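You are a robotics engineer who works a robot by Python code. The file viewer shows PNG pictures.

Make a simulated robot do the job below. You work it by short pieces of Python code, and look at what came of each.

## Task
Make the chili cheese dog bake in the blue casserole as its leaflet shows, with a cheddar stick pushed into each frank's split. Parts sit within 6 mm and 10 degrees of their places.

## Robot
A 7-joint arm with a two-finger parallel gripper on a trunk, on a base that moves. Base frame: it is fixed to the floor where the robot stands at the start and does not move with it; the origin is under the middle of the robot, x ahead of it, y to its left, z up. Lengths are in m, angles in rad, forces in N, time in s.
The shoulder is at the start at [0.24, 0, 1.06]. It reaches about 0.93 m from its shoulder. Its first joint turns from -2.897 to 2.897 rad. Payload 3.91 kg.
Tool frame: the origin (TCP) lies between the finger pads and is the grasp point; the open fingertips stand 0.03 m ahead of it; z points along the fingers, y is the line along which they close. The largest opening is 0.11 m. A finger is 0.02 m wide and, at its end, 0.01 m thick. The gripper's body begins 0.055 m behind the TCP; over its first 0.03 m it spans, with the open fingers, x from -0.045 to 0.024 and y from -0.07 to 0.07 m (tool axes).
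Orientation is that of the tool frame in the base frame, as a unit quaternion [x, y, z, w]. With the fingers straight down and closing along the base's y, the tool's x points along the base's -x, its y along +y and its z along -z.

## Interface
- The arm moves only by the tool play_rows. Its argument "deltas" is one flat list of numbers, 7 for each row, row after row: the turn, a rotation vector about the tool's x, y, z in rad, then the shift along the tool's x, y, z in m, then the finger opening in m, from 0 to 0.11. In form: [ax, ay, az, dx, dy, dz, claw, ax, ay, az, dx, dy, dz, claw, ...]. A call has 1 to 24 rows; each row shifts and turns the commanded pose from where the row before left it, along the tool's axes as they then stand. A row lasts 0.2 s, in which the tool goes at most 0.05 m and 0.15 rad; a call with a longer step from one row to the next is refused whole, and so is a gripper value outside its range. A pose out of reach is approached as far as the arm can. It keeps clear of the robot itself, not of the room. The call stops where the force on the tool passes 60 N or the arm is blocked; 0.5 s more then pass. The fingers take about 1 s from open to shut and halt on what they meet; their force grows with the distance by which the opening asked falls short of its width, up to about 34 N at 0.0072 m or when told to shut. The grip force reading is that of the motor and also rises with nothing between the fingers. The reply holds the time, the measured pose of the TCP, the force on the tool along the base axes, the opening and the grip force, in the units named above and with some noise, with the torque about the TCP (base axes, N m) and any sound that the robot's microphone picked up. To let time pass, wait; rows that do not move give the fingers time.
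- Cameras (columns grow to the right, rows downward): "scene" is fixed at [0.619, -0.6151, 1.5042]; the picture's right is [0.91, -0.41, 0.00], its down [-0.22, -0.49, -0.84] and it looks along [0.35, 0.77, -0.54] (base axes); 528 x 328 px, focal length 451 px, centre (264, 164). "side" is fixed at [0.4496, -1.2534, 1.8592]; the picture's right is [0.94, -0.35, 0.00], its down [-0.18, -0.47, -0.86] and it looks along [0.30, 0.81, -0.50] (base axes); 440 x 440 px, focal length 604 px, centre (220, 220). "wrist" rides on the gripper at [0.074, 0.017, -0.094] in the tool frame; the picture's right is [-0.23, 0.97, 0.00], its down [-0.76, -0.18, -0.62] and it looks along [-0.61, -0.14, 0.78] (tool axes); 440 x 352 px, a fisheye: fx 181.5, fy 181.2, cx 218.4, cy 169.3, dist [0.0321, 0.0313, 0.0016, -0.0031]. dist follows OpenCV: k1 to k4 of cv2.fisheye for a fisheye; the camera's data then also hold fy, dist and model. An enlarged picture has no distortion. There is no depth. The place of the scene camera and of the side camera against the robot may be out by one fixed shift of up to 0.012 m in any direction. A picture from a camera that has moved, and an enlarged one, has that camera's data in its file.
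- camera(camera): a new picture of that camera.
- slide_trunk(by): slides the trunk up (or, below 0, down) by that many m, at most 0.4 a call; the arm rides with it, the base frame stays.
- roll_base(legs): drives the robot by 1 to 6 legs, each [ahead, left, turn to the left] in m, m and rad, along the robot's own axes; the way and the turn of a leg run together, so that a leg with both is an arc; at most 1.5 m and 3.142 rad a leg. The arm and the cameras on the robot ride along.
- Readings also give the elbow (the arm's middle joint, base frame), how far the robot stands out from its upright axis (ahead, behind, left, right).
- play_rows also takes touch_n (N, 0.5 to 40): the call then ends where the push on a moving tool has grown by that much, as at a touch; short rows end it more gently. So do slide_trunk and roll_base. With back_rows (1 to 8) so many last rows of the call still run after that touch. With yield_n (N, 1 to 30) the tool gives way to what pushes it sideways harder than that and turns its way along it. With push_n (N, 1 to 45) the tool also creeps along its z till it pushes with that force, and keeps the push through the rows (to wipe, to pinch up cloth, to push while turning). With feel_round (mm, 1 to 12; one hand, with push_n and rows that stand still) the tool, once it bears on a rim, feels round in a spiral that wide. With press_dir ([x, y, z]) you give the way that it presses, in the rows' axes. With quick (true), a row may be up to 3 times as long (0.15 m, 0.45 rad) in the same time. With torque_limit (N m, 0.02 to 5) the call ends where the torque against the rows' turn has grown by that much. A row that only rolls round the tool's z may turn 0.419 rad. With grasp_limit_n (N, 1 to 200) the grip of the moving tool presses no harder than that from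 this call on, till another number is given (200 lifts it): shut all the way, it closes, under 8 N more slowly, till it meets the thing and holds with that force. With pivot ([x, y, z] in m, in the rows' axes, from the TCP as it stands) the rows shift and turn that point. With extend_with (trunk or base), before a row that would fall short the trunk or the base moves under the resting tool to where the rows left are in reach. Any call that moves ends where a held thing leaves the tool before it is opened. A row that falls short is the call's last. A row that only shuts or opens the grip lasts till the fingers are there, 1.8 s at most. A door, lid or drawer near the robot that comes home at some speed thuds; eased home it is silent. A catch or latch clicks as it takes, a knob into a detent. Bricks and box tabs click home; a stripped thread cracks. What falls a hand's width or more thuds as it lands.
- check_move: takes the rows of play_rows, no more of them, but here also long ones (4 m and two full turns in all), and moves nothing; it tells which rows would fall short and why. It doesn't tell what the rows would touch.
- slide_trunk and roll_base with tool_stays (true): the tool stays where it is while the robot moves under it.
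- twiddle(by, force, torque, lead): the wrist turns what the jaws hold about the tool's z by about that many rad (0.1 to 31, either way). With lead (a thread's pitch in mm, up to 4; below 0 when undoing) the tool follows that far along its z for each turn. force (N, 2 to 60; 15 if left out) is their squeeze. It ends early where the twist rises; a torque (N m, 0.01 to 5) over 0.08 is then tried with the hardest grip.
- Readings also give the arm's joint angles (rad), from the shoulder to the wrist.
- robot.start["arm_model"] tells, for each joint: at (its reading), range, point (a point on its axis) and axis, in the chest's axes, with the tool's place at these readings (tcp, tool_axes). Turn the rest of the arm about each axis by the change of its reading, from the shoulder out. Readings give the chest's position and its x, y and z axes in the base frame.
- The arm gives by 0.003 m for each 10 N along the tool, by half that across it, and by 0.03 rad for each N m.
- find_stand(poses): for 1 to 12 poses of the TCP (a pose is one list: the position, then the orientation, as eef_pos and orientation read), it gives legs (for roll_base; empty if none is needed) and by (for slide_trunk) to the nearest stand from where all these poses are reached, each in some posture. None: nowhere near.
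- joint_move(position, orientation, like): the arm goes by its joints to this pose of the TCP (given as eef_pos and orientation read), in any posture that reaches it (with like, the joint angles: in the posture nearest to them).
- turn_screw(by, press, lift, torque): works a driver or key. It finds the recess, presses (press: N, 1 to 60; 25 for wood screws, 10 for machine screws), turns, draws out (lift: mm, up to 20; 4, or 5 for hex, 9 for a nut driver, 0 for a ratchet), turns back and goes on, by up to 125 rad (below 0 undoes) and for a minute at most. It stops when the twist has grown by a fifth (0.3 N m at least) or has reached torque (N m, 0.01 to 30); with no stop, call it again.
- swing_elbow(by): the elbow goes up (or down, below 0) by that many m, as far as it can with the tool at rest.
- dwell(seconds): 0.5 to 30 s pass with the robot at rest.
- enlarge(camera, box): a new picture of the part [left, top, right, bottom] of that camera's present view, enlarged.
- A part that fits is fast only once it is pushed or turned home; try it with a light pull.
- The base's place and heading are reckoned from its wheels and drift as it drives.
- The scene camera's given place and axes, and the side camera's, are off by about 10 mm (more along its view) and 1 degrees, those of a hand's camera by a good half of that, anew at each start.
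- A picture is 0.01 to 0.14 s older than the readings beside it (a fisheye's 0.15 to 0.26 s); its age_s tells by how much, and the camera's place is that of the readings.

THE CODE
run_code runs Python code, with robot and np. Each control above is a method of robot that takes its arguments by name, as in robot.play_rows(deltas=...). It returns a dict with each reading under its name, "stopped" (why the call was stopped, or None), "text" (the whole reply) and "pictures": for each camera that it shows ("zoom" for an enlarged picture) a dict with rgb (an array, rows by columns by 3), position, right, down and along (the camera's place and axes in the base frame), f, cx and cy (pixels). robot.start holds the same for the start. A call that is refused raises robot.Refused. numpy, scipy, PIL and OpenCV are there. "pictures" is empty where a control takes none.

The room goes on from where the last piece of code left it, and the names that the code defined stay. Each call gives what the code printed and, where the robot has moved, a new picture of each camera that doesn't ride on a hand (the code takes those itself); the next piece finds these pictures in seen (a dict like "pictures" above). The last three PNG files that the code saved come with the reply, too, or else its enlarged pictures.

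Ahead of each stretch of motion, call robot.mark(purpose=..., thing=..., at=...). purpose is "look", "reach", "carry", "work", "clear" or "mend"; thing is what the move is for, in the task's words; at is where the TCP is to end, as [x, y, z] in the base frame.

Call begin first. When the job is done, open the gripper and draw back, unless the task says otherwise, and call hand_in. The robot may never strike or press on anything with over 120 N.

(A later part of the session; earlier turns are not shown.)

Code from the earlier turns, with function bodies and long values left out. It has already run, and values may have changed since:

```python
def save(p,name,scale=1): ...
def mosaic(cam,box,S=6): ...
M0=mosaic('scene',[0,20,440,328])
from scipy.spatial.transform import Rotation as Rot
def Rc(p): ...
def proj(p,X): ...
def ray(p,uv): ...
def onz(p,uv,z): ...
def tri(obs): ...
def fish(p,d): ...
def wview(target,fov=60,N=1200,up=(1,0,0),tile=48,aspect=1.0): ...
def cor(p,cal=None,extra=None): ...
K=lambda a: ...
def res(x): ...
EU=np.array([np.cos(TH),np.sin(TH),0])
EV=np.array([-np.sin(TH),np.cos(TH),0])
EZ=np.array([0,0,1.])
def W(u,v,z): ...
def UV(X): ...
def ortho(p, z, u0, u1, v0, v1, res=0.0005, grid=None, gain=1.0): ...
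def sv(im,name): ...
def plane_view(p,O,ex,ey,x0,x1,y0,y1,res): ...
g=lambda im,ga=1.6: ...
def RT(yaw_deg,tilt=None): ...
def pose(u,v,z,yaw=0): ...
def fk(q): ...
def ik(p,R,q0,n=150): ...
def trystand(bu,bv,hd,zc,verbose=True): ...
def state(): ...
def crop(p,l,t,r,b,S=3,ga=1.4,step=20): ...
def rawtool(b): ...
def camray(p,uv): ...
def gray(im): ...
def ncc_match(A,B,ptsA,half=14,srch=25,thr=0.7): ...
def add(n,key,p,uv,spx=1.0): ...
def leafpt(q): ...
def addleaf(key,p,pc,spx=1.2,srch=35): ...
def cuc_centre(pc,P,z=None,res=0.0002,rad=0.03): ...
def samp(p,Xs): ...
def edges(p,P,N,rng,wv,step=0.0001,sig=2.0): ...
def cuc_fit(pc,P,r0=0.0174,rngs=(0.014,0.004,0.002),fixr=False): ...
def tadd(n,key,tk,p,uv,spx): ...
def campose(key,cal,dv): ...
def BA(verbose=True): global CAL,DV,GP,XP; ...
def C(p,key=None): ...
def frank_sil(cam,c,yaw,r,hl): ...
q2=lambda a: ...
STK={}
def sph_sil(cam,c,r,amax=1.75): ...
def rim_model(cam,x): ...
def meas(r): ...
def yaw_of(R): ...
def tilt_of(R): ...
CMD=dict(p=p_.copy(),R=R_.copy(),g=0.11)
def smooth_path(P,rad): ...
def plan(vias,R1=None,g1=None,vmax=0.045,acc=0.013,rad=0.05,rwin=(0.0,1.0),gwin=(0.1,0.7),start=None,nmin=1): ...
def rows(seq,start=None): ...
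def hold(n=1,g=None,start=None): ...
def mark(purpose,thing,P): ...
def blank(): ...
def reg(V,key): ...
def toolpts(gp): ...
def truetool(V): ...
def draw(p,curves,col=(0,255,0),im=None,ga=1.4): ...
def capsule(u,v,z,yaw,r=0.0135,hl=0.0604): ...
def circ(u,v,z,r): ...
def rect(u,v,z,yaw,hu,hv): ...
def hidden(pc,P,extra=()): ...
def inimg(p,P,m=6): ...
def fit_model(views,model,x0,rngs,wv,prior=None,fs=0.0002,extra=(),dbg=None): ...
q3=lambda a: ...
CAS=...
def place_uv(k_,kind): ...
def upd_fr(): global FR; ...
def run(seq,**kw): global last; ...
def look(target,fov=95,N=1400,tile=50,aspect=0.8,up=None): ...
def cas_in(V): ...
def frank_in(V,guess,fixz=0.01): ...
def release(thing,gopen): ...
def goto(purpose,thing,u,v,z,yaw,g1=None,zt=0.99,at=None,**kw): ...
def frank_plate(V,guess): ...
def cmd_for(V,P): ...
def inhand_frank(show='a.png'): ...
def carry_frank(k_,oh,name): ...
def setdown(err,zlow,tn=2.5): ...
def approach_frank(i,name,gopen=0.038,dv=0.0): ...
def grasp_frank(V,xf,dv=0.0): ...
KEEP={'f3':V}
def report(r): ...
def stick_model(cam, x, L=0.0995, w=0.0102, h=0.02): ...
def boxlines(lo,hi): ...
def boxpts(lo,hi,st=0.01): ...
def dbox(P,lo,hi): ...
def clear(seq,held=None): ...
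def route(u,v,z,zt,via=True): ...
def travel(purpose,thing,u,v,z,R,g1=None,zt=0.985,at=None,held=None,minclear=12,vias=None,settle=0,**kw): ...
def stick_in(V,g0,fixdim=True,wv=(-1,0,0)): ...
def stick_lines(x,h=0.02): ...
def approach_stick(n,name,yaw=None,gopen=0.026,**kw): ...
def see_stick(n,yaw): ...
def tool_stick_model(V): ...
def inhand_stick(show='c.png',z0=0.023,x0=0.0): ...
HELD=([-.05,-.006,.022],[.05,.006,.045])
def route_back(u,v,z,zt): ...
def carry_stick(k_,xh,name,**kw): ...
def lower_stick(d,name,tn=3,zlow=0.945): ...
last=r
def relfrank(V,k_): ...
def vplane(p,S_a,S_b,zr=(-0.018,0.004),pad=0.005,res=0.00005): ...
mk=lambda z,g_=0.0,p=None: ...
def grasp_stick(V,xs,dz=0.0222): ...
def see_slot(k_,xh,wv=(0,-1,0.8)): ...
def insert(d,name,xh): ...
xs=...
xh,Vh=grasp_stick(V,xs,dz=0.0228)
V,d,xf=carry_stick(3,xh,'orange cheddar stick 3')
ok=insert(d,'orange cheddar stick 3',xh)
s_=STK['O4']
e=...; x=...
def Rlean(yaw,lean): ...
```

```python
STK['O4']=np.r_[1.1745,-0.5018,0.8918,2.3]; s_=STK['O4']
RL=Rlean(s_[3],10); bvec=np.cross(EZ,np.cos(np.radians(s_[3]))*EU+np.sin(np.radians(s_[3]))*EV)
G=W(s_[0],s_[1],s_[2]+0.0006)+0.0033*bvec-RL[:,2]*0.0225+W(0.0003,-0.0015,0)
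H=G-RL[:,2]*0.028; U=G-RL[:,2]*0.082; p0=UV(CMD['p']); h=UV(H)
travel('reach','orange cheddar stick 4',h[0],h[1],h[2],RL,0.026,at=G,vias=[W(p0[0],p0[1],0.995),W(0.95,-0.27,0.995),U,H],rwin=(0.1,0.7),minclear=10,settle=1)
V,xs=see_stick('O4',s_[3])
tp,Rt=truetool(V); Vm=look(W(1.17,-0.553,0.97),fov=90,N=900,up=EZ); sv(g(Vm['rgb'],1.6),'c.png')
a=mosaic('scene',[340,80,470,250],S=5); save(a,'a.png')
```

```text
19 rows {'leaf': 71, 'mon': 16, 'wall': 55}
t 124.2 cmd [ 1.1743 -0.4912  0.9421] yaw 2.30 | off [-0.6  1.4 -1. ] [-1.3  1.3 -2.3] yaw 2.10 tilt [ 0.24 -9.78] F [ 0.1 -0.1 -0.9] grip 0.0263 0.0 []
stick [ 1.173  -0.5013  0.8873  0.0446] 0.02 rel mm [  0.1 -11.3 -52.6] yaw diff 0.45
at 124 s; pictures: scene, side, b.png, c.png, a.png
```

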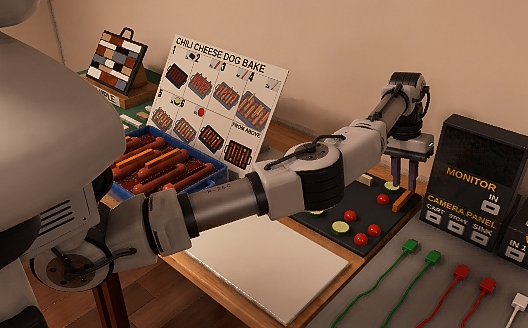

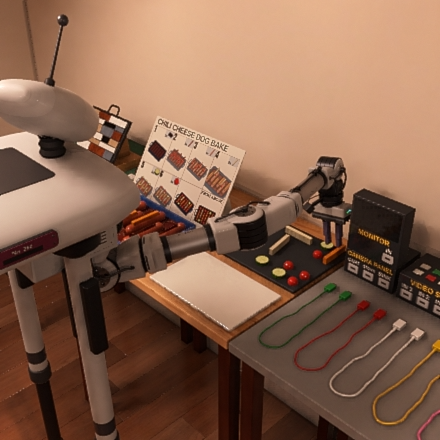

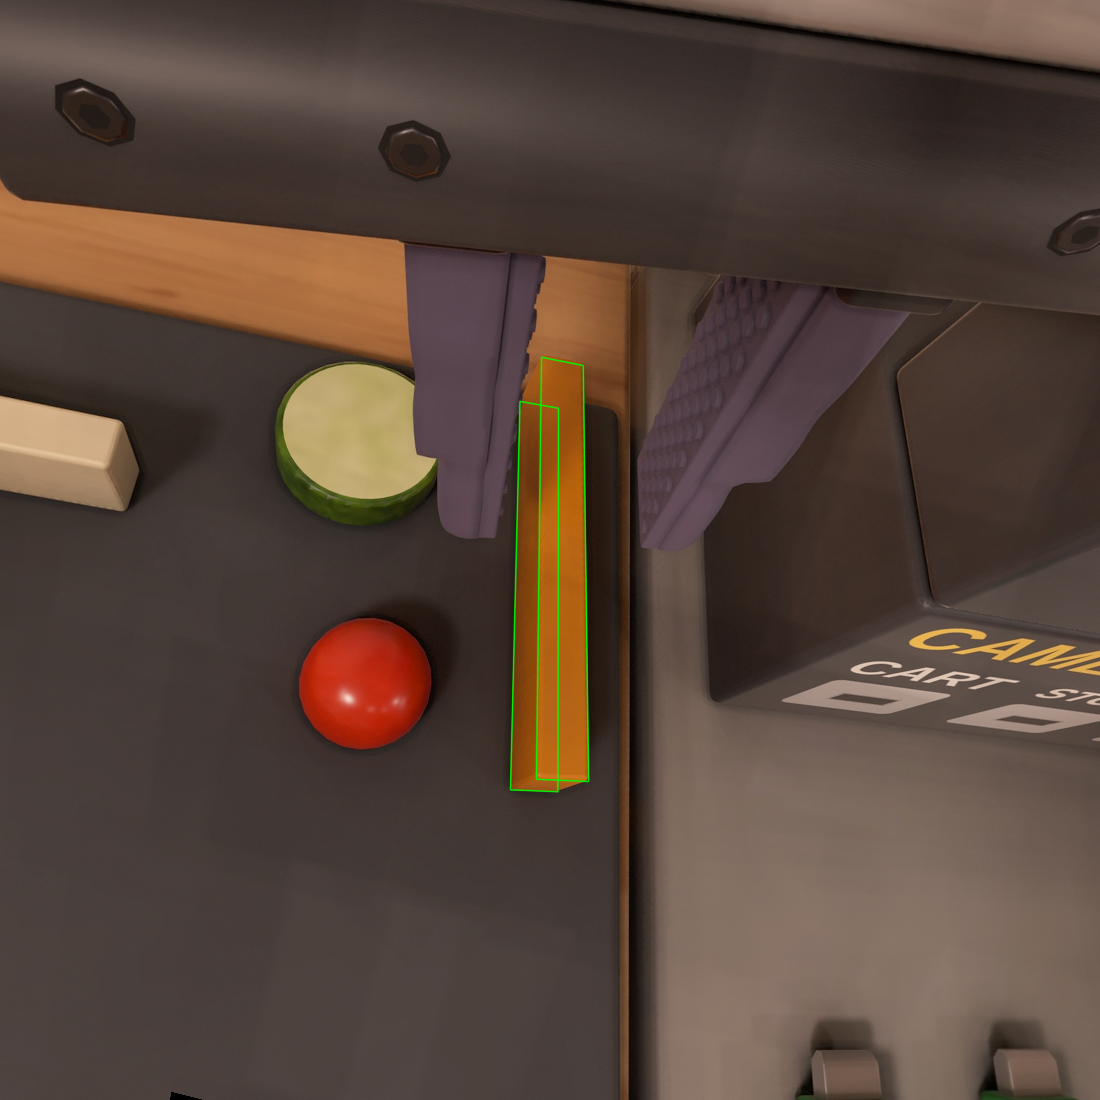

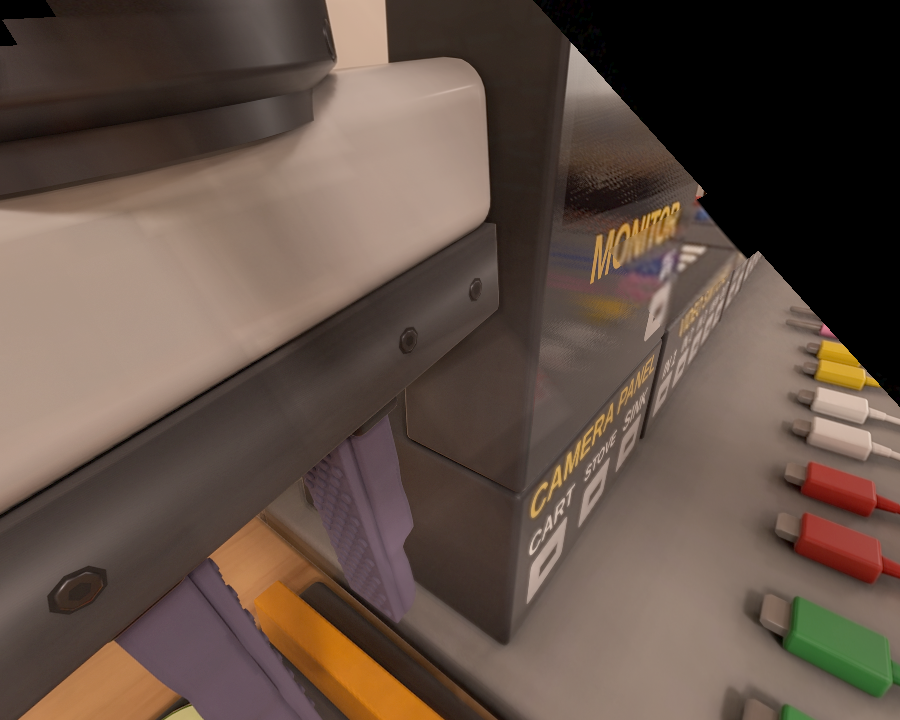

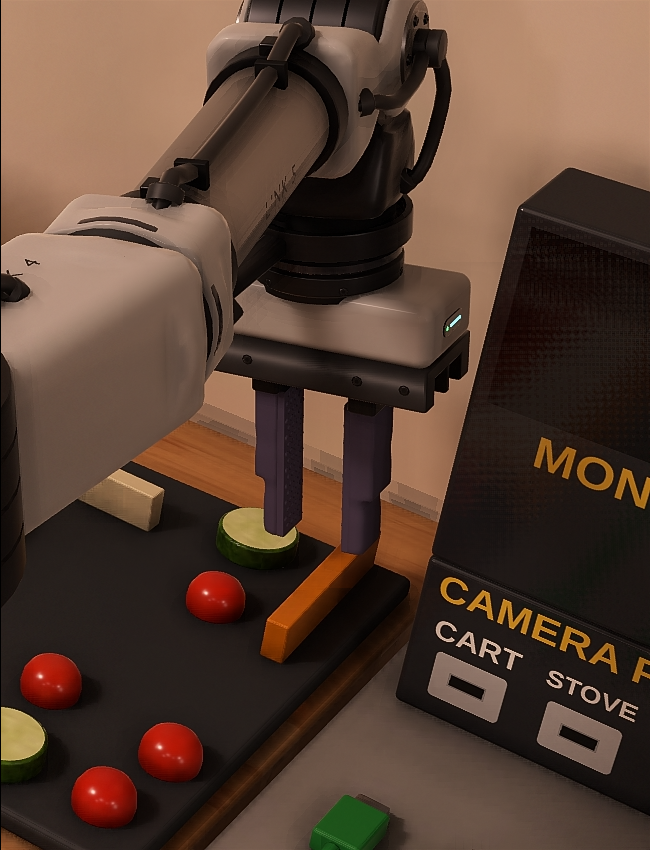

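```python
tp,Rt=truetool(V); zt_=UV(tp)[2]-0.0508
x,e=fit_model([C(V)],lambda cam,x:stick_model(cam,x[:4],0.0997,0.0108,0.02),np.r_[xs[:2],zt_,xs[3]],(0.002,0.001),(-1,0,0),prior=lambda x:[5*(x[2]-zt_)]); print(x,e)
G=W(x[0],x[1],x[2]+0.0006)+0.003*bvec-Rt[:,2]*0.0225; c=cmd_for(V,UV(G)); print(c)
Rn=Rot.from_rotvec([0,0,np.radians(0.3)]).as_matrix()@CMD['R']
seq=plan([W(*c)],Rn,vmax=0.012,acc=0.007); print(clear(seq)); seq+=hold(1,0.0,seq[-1]); run(seq,grasp_limit_n=18)
xh,Vh=inhand_stick(z0=0.0228)
a=mosaic('scene',[365,150,453,230],S=6); save(a,'a.png')
```

```text
[ 1.1728 -0.5006  0.889   0.0447] 6.966365733020719e-05
[ 1.174  -0.4951  0.9141]
{'leaf': 216, 'mon': 12, 'wall': 55}
t 126.7 cmd [ 1.174  -0.4951  0.9141] yaw 2.60 | off [ 0.   2.1 -0.8] [ 0.7  1.6 -2.3] yaw 2.63 tilt [ 0.53 -9.63] F [ 0.4 -0.2  1.5] grip 0.0108 17.2 []
in hand mm [1.89 2.8  7.1 ] yaw,pitch deg [-0.08  0.02] 0.021
at 127 s; pictures: scene, side, c.png, a.png
```

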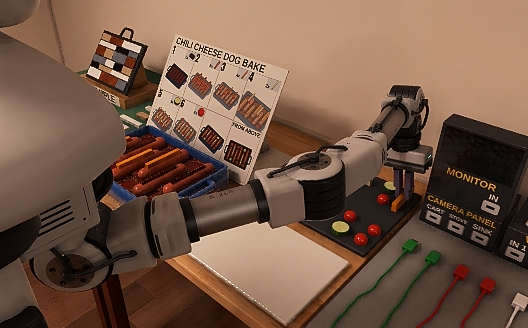

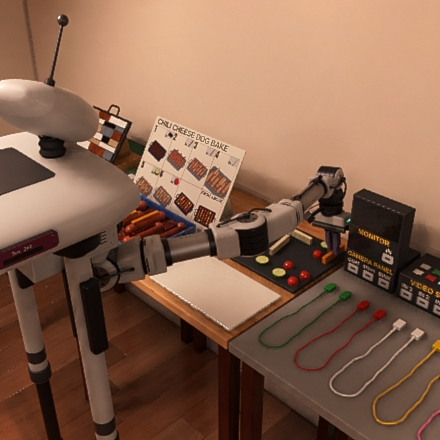

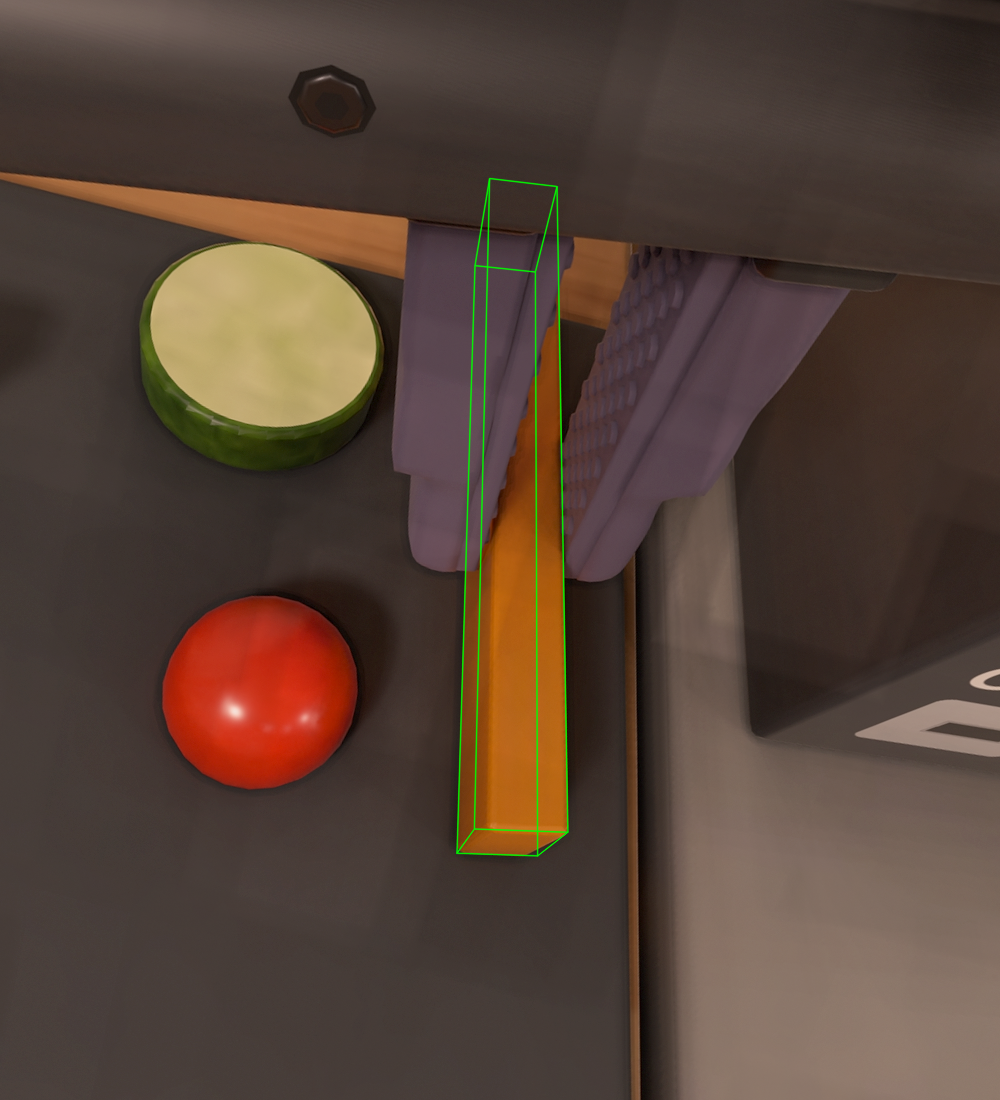

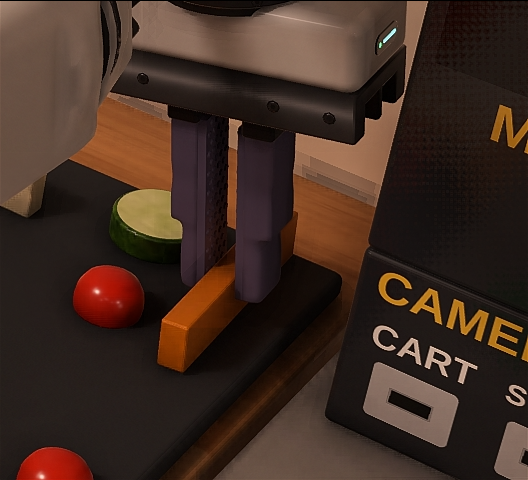

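```python
def tool_stick_model(V):
    tp,Rt=truetool(V)
    def frame(x):
        roll=x[5] if len(x)>5 else 0
        return Rt@Rot.from_rotvec([roll,x[4],x[3]]).as_matrix(),tp+Rt@np.array([x[0],x[1],x[2]])
    def mdl(cam,x,L=0.0997,w=0.0108,h=0.02):
        Rs,c=frame(x); a,b,dn=Rs.T; P=[];N=[]
        for ax,nr,hh,ll,n in [(a,b,w/2,L/2,26),(a,-b,w/2,L/2,26),(b,a,L/2,w/2,8),(b,-a,L/2,w/2,8)]:
            for s_ in np.linspace(-ll+.0015,ll-.0015,n):
                q=c+nr*hh+ax*s_
                if (cam-q)@nr>0: q=q+h*dn
                P.append(q); N.append(nr)
        return np.array(P),np.array(N)
    def corners(x,L=0.0997,w=0.0108,h=0.02):
        Rs,c=frame(x); return [l@Rs.T+c for l in boxlines([-L/2,-w/2,0],[L/2,w/2,h])]
    return mdl,corners
mdl,cor_=tool_stick_model(Vh)
x,e=fit_model([C(Vh)],mdl,[0,0,0.0228,0,0,-0.08],(0.003,0.0015,0.001),(-1,0,0),prior=lambda x:[3*(x[2]-0.0228),0.1*x[4]]); print(x,np.degrees(x[3:]),e)
xh=np.array([x[0],0.00015,0.0228,-0.003,0])
t=place_uv(5,'f')+[xh[0]+0.0002,-0.0013]
U=CMD['p']-CMD['R'][:,2]*0.085
travel('carry','orange cheddar stick 4',t[0],t[1],0.971,RT(np.degrees(CAS[2])),at=W(t[0],t[1],0.948),held=HELD,settle=1,vias=[U,W(0.93,-0.27,1.0),W(t[0],t[1],1.0),W(t[0],t[1],0.971)],rwin=(0.25,0.9),minclear=10)
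V,d,xf=see_slot(5,xh)
mdl,cor_=tool_stick_model(V)
x,e=fit_model([C(V)],mdl,np.r_[xh,0],(0.002,0.001),(0,-1,0.8),prior=lambda x:[3*(x[2]-0.0228),0.1*x[4]]); print(x,np.degrees(x[3:]),e)
```

```text
[-0.0002 -0.0006  0.0228 -0.0009  0.     -0.103 ] [-0.0505  0.0001 -5.9006] 8.298308079020164e-06
18 rows {'leaf': 63, 'mon': 13, 'wall': 56}
t 130.8 cmd [ 0.8675 -0.1003  0.971 ] yaw 0.30 | off [-0.3  2.1 -2. ] [-0.5  2.4 -2.1] yaw 0.49 tilt [ 0.15 -0.15] F [-0.5  0.1 -0.9] grip 0.0104 15.4 []
frank [ 0.8669 -0.0979  0.9066  0.0022] 0.043 err [-0.6  1.1] stick [-0.33 -0.08 22.79] [-0.17  0.01] 0.289
move by mm [-0.59  0.18] deg -0.54 gap 7.4
[-0.0003 -0.0003  0.0228 -0.0017  0.     -0.0319] [-0.0949  0.0003 -1.8288] 6.0214168862244655e-06
at 131 s; pictures: scene, side, a.png
```

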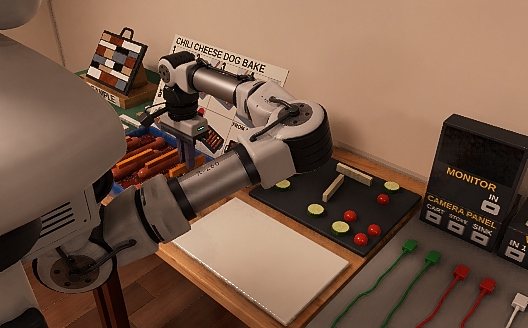

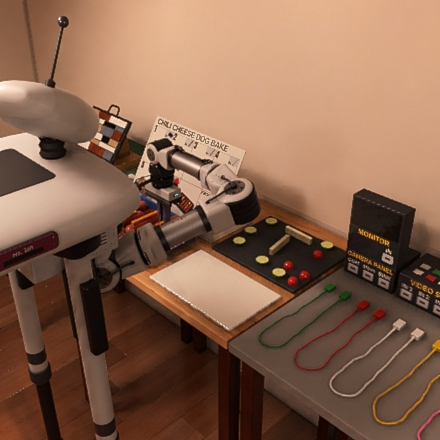

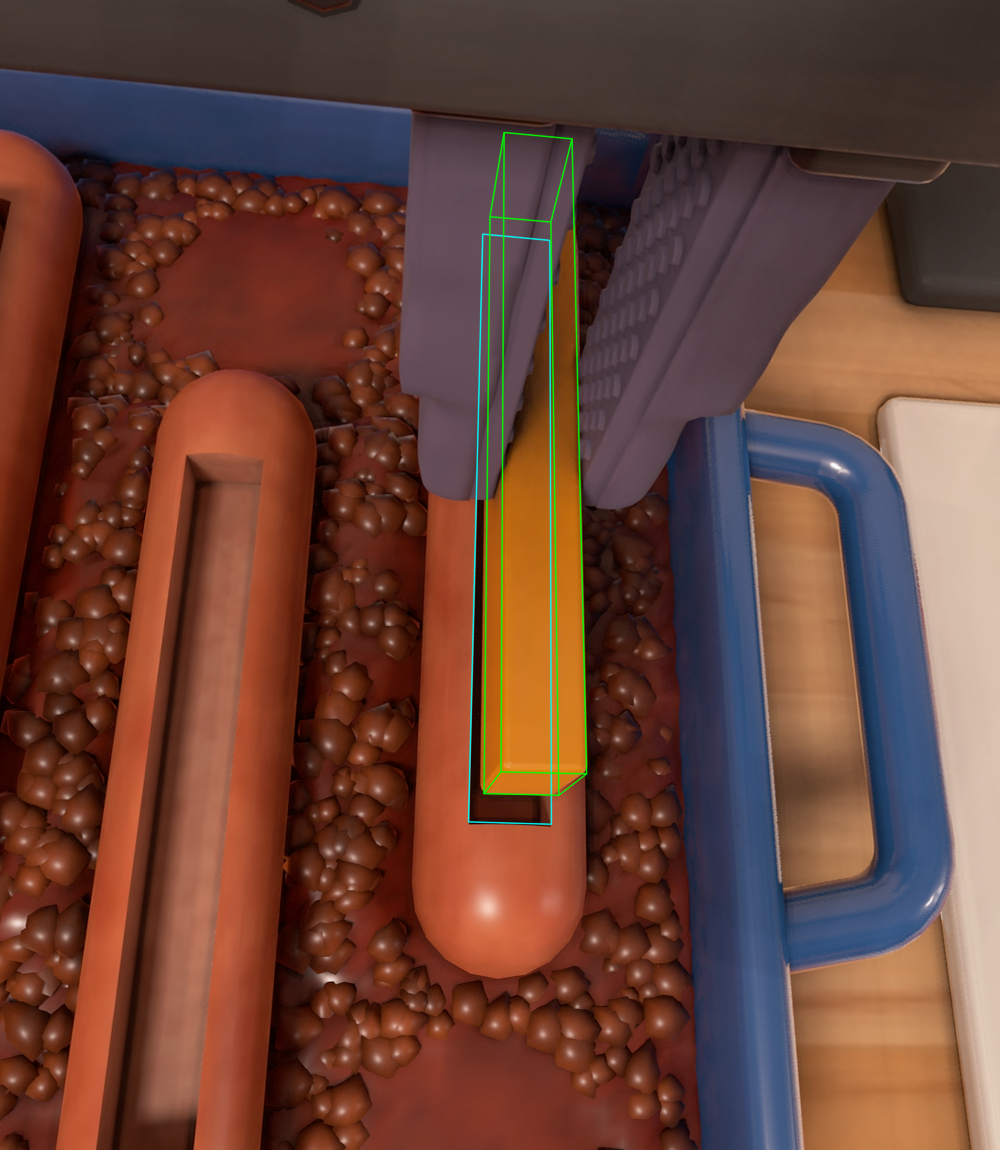

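```python
def slot_fix(V,k_,xs_,zf):
    tp,Rt=truetool(V); pc=C(V); ex_=[([xs_[0]-.051,-.0068,xs_[2]-.001],[xs_[0]+.051,.0068,xs_[2]+.021])]
    y,e=fit_model([pc],lambda cam,x:frank_sil(cam,W(x[0],x[1],zf),x[2],x[3],0.0606),np.r_[place_uv(k_,'f'),CAS[2],0.0136],(0.004,0.002,0.001),(-1,0,0),extra=ex_)
    roll=xs_[5] if len(xs_)>5 else 0
    sb_=UV(tp+Rt@np.array([xs_[0],xs_[1]-0.017*roll,xs_[2]+0.02])); d=np.r_[y[:2]-sb_[:2],np.degrees(y[2])-yaw_of(Rt)+np.degrees(xs_[3])]
    print('frank',y,round(e*1e3,3),'move',np.round(1e3*d[:2],2),round(d[2],2)); return d
for zf in (0.9015,0.9035): d=slot_fix(V,5,x,zf)
d=slot_fix(V,5,x,0.9028)
ok=insert(d,'orange cheddar stick 4',xh)
```

```text
frank [ 0.8672 -0.0986  0.0018  0.014 ] 0.038 move [-0.28 -0.84] -0.48
frank [ 0.8671 -0.0983  0.0017  0.0139] 0.041 move [-0.39 -0.6 ] -0.49
frank [ 0.8671 -0.0984  0.0017  0.0139] 0.038 move [-0.35 -0.68] -0.49
t 133.2 cmd [ 0.8671 -0.101   0.9458] yaw -0.19 | off [-0.7  1.9 -0.3] [-0.7  1.8  0.3] yaw -0.17 tilt [ 0.21 -0.13] F [0.3 0.3 0.8] grip 0.0104 15.4 ['stopped in row 9: the force on the tool changed by as much as was asked; the commanded pos']
stop z 0.9458 expected 0.9473 True
at 133 s; pictures: scene, side, a.png
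```

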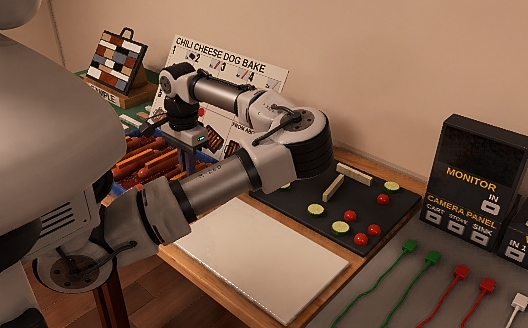

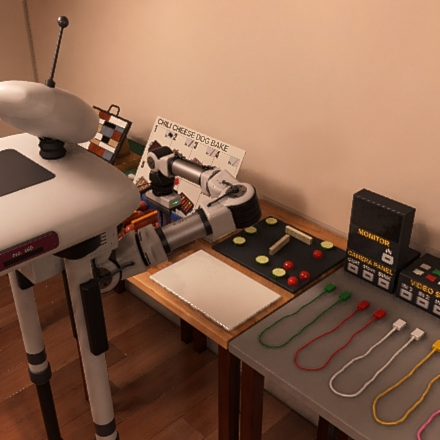

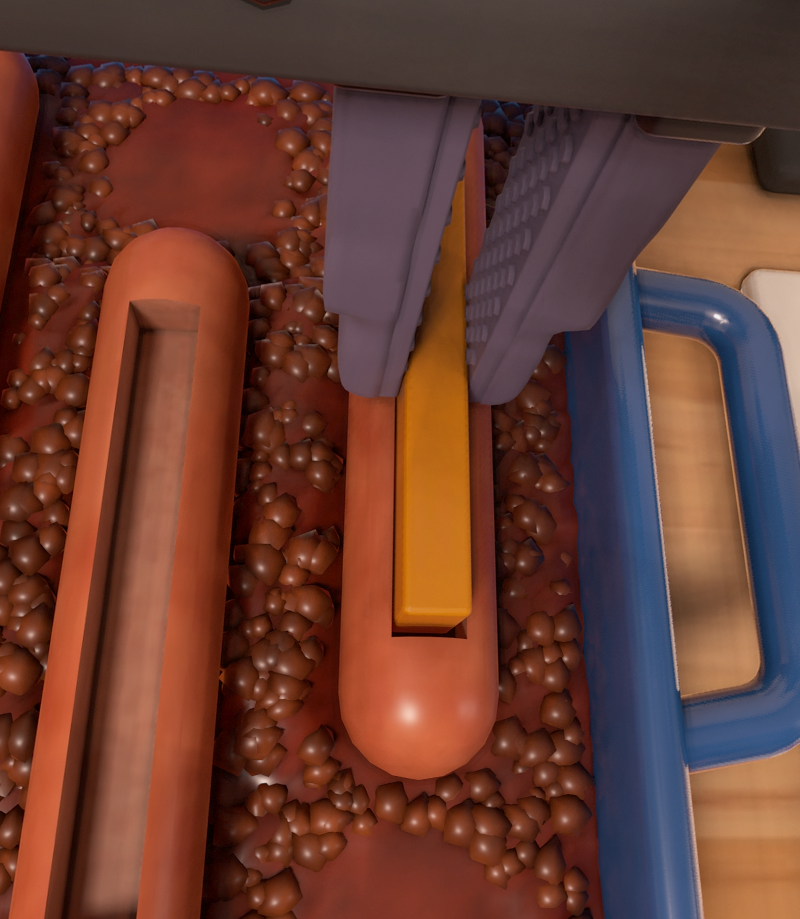

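```python
release('orange cheddar stick 4',0.024)
CORNER=(0.95,-0.27)
V,xs=approach_stick('W1','white cheddar stick 1',zt=0.99)
a=mosaic('scene',[105,120,240,230],S=6); save(a,'a.png')
```

```text
t 133.9 cmd [ 0.8671 -0.101   0.9458] yaw -0.19 | off [-0.7  1.9 -0.3] [-0.7  1.8  0.2] yaw -0.16 tilt [ 0.2  -0.14] F [-0.3 -0.4  1. ] grip 0.0241 0.0 ['mean force: [0.21, -0.17, 0.41]']
13 rows {'leaf': 72, 'mon': 144, 'wall': 131}
t 137.0 cmd [ 1.0976 -0.3574  0.942 ] yaw 10.26 | off [ 0.5 -0.7 -0.5] [ 0.2 -0.  -0.4] yaw 10.12 tilt [0.25 0.1 ] F [-0.2  1.   0.4] grip 0.0253 0.1 []
stick [ 1.0973 -0.3559  0.8921  0.1816] 0.02 rel mm [ -0.4   1.5 -49.5] yaw diff 0.29
at 137 s; pictures: scene, side, b.png, a.png
```

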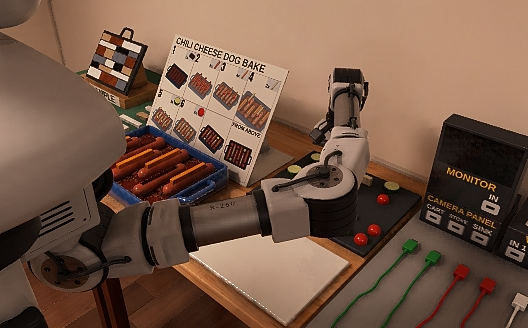

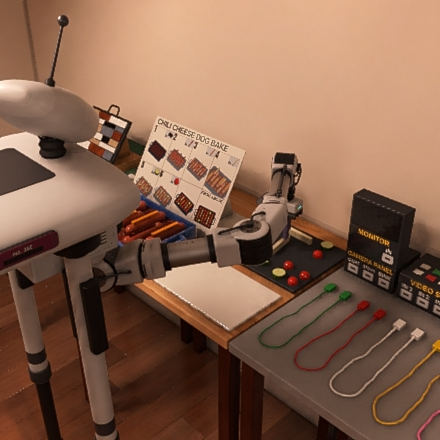

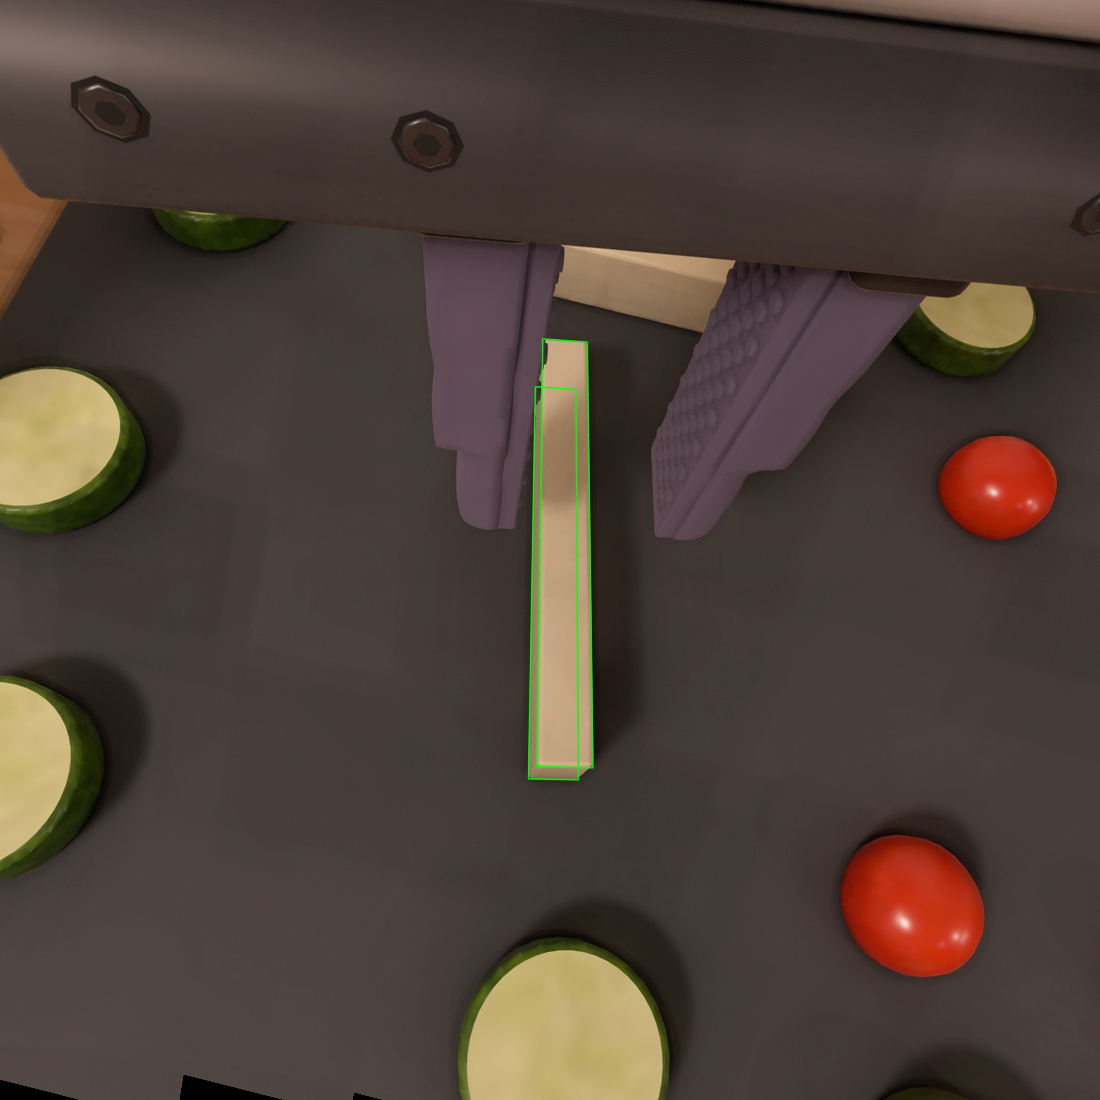

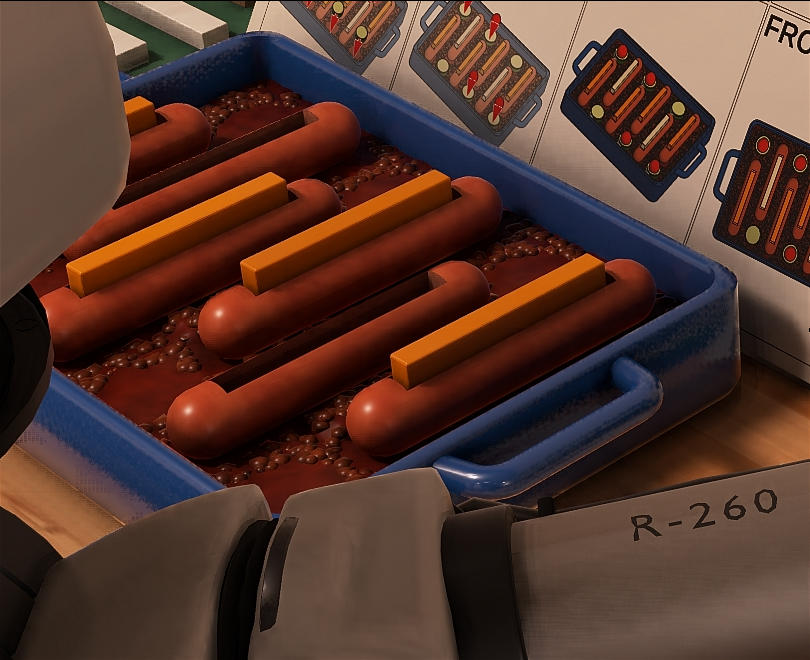

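```python
def see_slot(k_,xh,wv=(0,-1,0.8)):
    tp,Rt=meas(last); V=look(tp+Rt@np.array([0.022,0,0.05]),fov=52,N=900,aspect=1.15,tile=34,up=-Rt[:,0]); mdl,cor_=tool_stick_model(V)
    tp,Rt=truetool(V); pc=C(V); t=place_uv(k_,'f')
    x,e2=fit_model([pc],lambda cam,y:mdl(cam,[y[0],y[1],xh[2],y[2],0,y[3]]),[xh[0],xh[1],xh[3],0],(0.0015,0.0008),wv); x=np.array([x[0],x[1],xh[2],x[2],0,x[3]])
    print('stick',np.round(1e3*x[:3],2),np.round(np.degrees(x[3:]),2),round(e2*1e3,3))
    zf=0.9028+0.5*(UV(tp)[2]-UV(CMD['p'])[2]); d=slot_fix(V,k_,x,zf)
    sb_=UV(tp+Rt@np.array([x[0],x[1]-0.017*x[5],x[2]+0.02])); yw=np.radians(d[2]+yaw_of(Rt))-x[3]
    im=draw(pc,[rect(sb_[0]+d[0],sb_[1]+d[1],zf+0.0122,yw,0.0525,0.0062)],(0,255,255)); sv(draw(pc,cor_(x),im=im),'a.png')
    return V,d,x
def carry_stick(k_,xh,name,wv=(0,-1,0.8),**kw):
    t=place_uv(k_,'f')+[xh[0]+0.0002,-0.0014]
    travel('carry',name,t[0],t[1],0.971,RT(np.degrees(CAS[2])),zt=1.0,at=W(t[0],t[1],0.948),held=HELD,settle=1,**kw)
    return see_slot(k_,xh,wv)
xh,Vh=grasp_stick(V,xs,dz=0.0228)
assert 0.009<last['grip_width']<0.012 and abs(xh[0])<0.003
CORNER=(0.925,-0.27)
V,d,xf=carry_stick(1,xh,'white cheddar stick 1',wv=(0,-1,0))
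```

```text
t 139.4 cmd [ 1.0971 -0.3559  0.9153] yaw 10.55 | off [-1.4  1.9  0.4] [-0.2  1.2 -0.8] yaw 10.59 tilt [0.21 0.08] F [ 1.1  0.1 -0.1] grip 0.0101 17.5 []
in hand mm [-0.14  0.12 22.2 ] yaw,pitch deg [-0.1   0.05] 0.014
19 rows {'leaf': 53, 'mon': 143, 'wall': 131}
t 143.5 cmd [0.8666 0.0935 0.971 ] yaw 0.30 | off [-1.3  0.5 -1.1] [-2.1  1.5 -0.1] yaw 0.51 tilt [0.24 0.14] F [ 0.1 -0.1 -0.6] grip 0.0101 17.5 []
stick [-0.11  0.17 22.2 ] [-0.17  0.   -0.05] 0.005
frank [0.8655 0.0955 0.002  0.0139] 0.046 move [0.8  0.26] -0.56
at 144 s; pictures: scene, side, c.png, a.png
```

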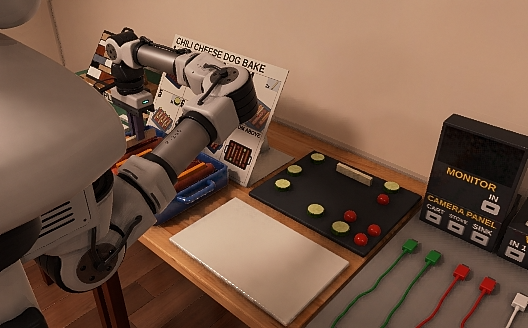

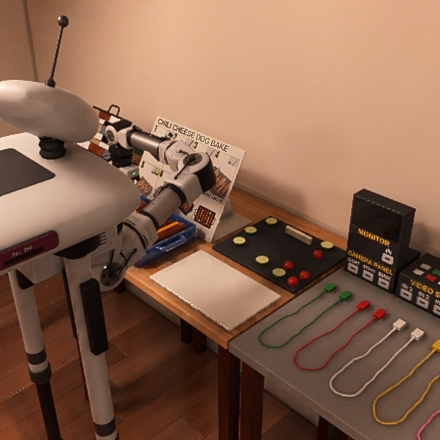

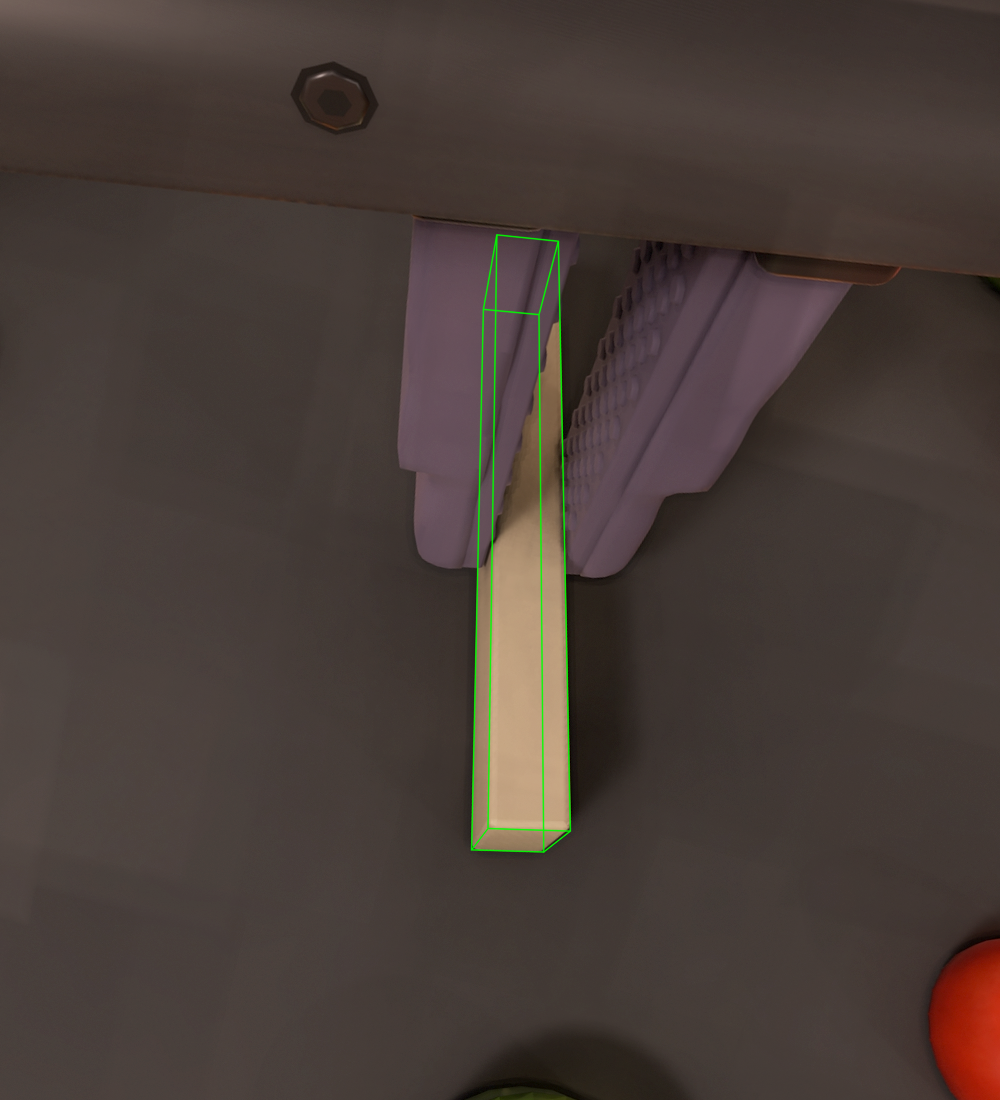

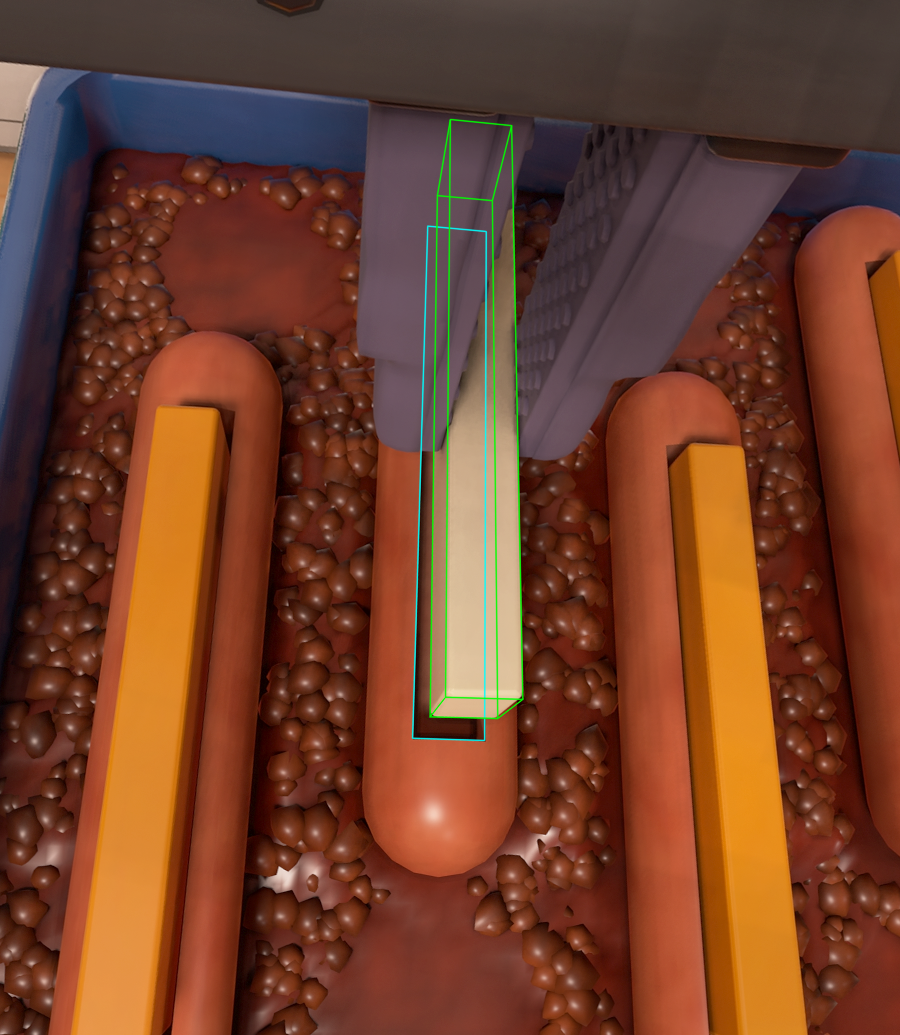

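```python
ok=insert(d,'white cheddar stick 1',xh)
if ok:
    release('white cheddar stick 1',0.024)
    CORNER=(0.94,-0.29); STK['W2'][2]=0.8915
    V,xs=approach_stick('W2','white cheddar stick 2',zt=0.995)
```

```text
t 145.9 cmd [0.8674 0.0937 0.947 ] yaw -0.26 | off [-1.3  1.3 -0.1] [-1.7  0.3  0.1] yaw 0.02 tilt [0.22 0.14] F [ 0.8 -0.8  0.6] grip 0.0101 17.6 ['stopped in row 9: the force on the tool changed by as much as was asked; the commanded pos']
stop z 0.9470 expected 0.9467 True
t 146.8 cmd [0.8674 0.0937 0.947 ] yaw -0.26 | off [-1.3  0.7 -1. ] [-0.3  1.2 -1.6] yaw -0.45 tilt [0.18 0.02] F [0.8 0.4 0.4] grip 0.0239 0.1 ['mean force: [-0.11, -0.07, 1.2]']
19 rows {'leaf': 41, 'mon': 132, 'wall': 46}
t 151.0 cmd [ 1.182  -0.3614  0.942 ] yaw -90.94 | off [-1.3  1.5 -1.8] [ 2.   1.4 -1.7] yaw -90.70 tilt [-0.05 -0.13] F [-0.4  0.2  0.1] grip 0.0253 0.1 []
stick [ 1.1819 -0.3602  0.8917 -1.5907] 0.017 rel mm [ -2.1  -0.2 -48.6] yaw diff -0.44
at 151 s; pictures: scene, side, a.png, b.png
```

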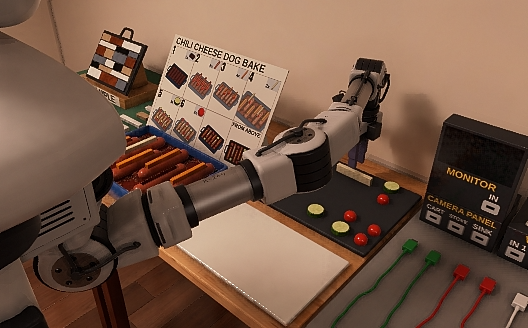

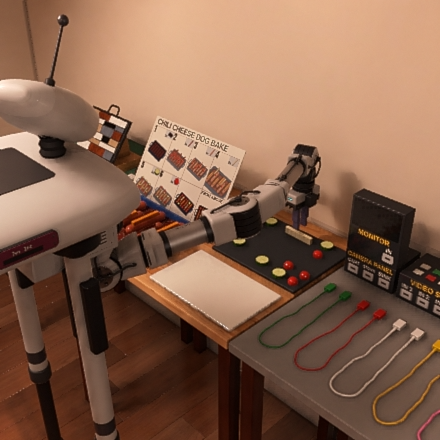

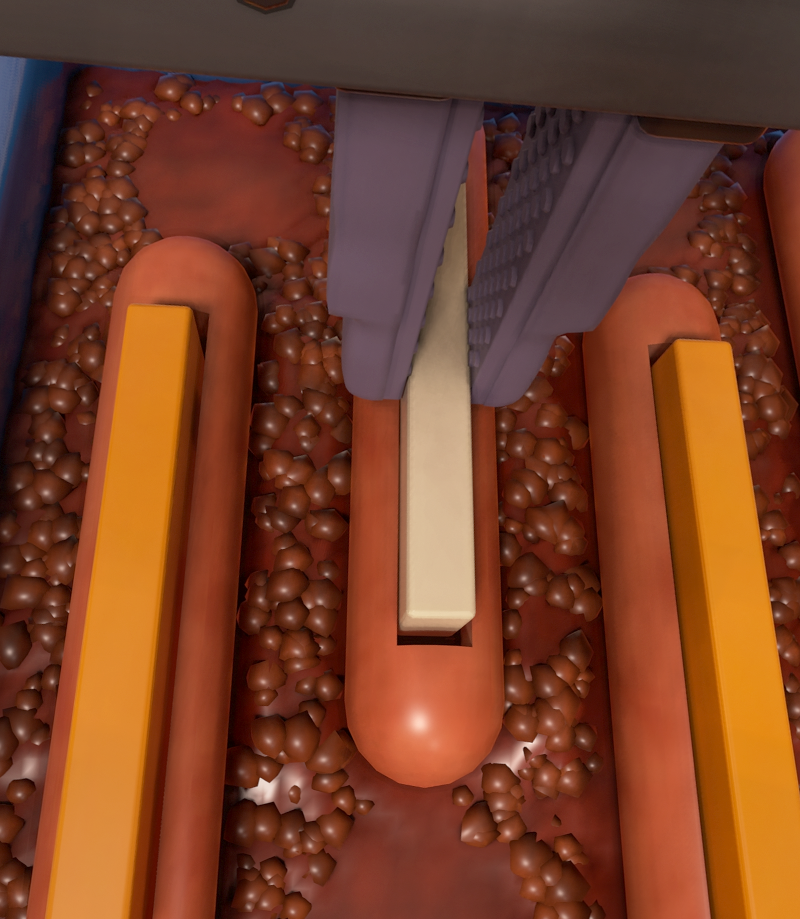

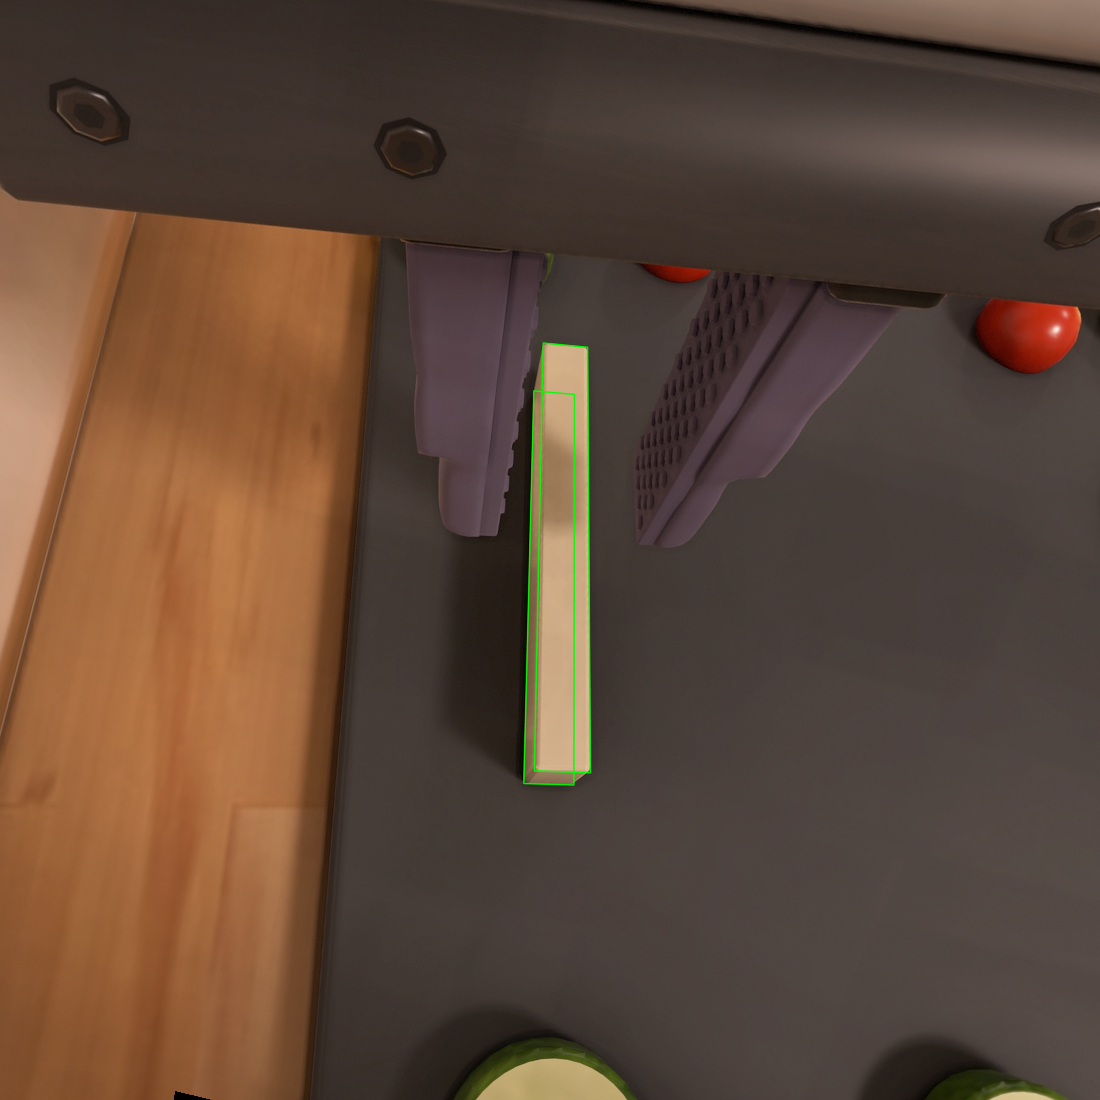

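```python
xh,Vh=grasp_stick(V,xs,dz=0.0228)
assert 0.009<last['grip_width']<0.012 and abs(xh[0])<0.003
CORNER=(0.93,-0.29)
V,d,xf=carry_stick(4,xh,'white cheddar stick 2',wv=(0,-1,0))
```

```text
t 153.5 cmd [ 1.1799 -0.3616  0.9162] yaw -91.38 | off [-1.   1.2 -1.8] [ 0.   1.1 -2.3] yaw -91.18 tilt [-0.02 -0.13] F [ 0.   0.3 -1.4] grip 0.0101 15.9 []
in hand mm [-0.65  0.03 23.42] yaw,pitch deg [-0.31  0.01] 0.008
18 rows {'leaf': 47, 'mon': 130, 'wall': 48}
t 157.5 cmd [ 0.8189 -0.0522  0.971 ] yaw 0.30 | off [-1.4  0.2 -1.9] [-2.3  0.9 -1.4] yaw 0.05 tilt [-0.05 -0.11] F [-0.4  0.4  0.8] grip 0.0101 15.8 []
stick [-0.59  0.08 23.42] [-0.27  0.    0.  ] 0.005
frank [ 0.819  -0.0505  0.0006  0.014 ] 0.052 move [1.89 0.78] -0.29
at 157 s; pictures: scene, side, c.png, a.png
```

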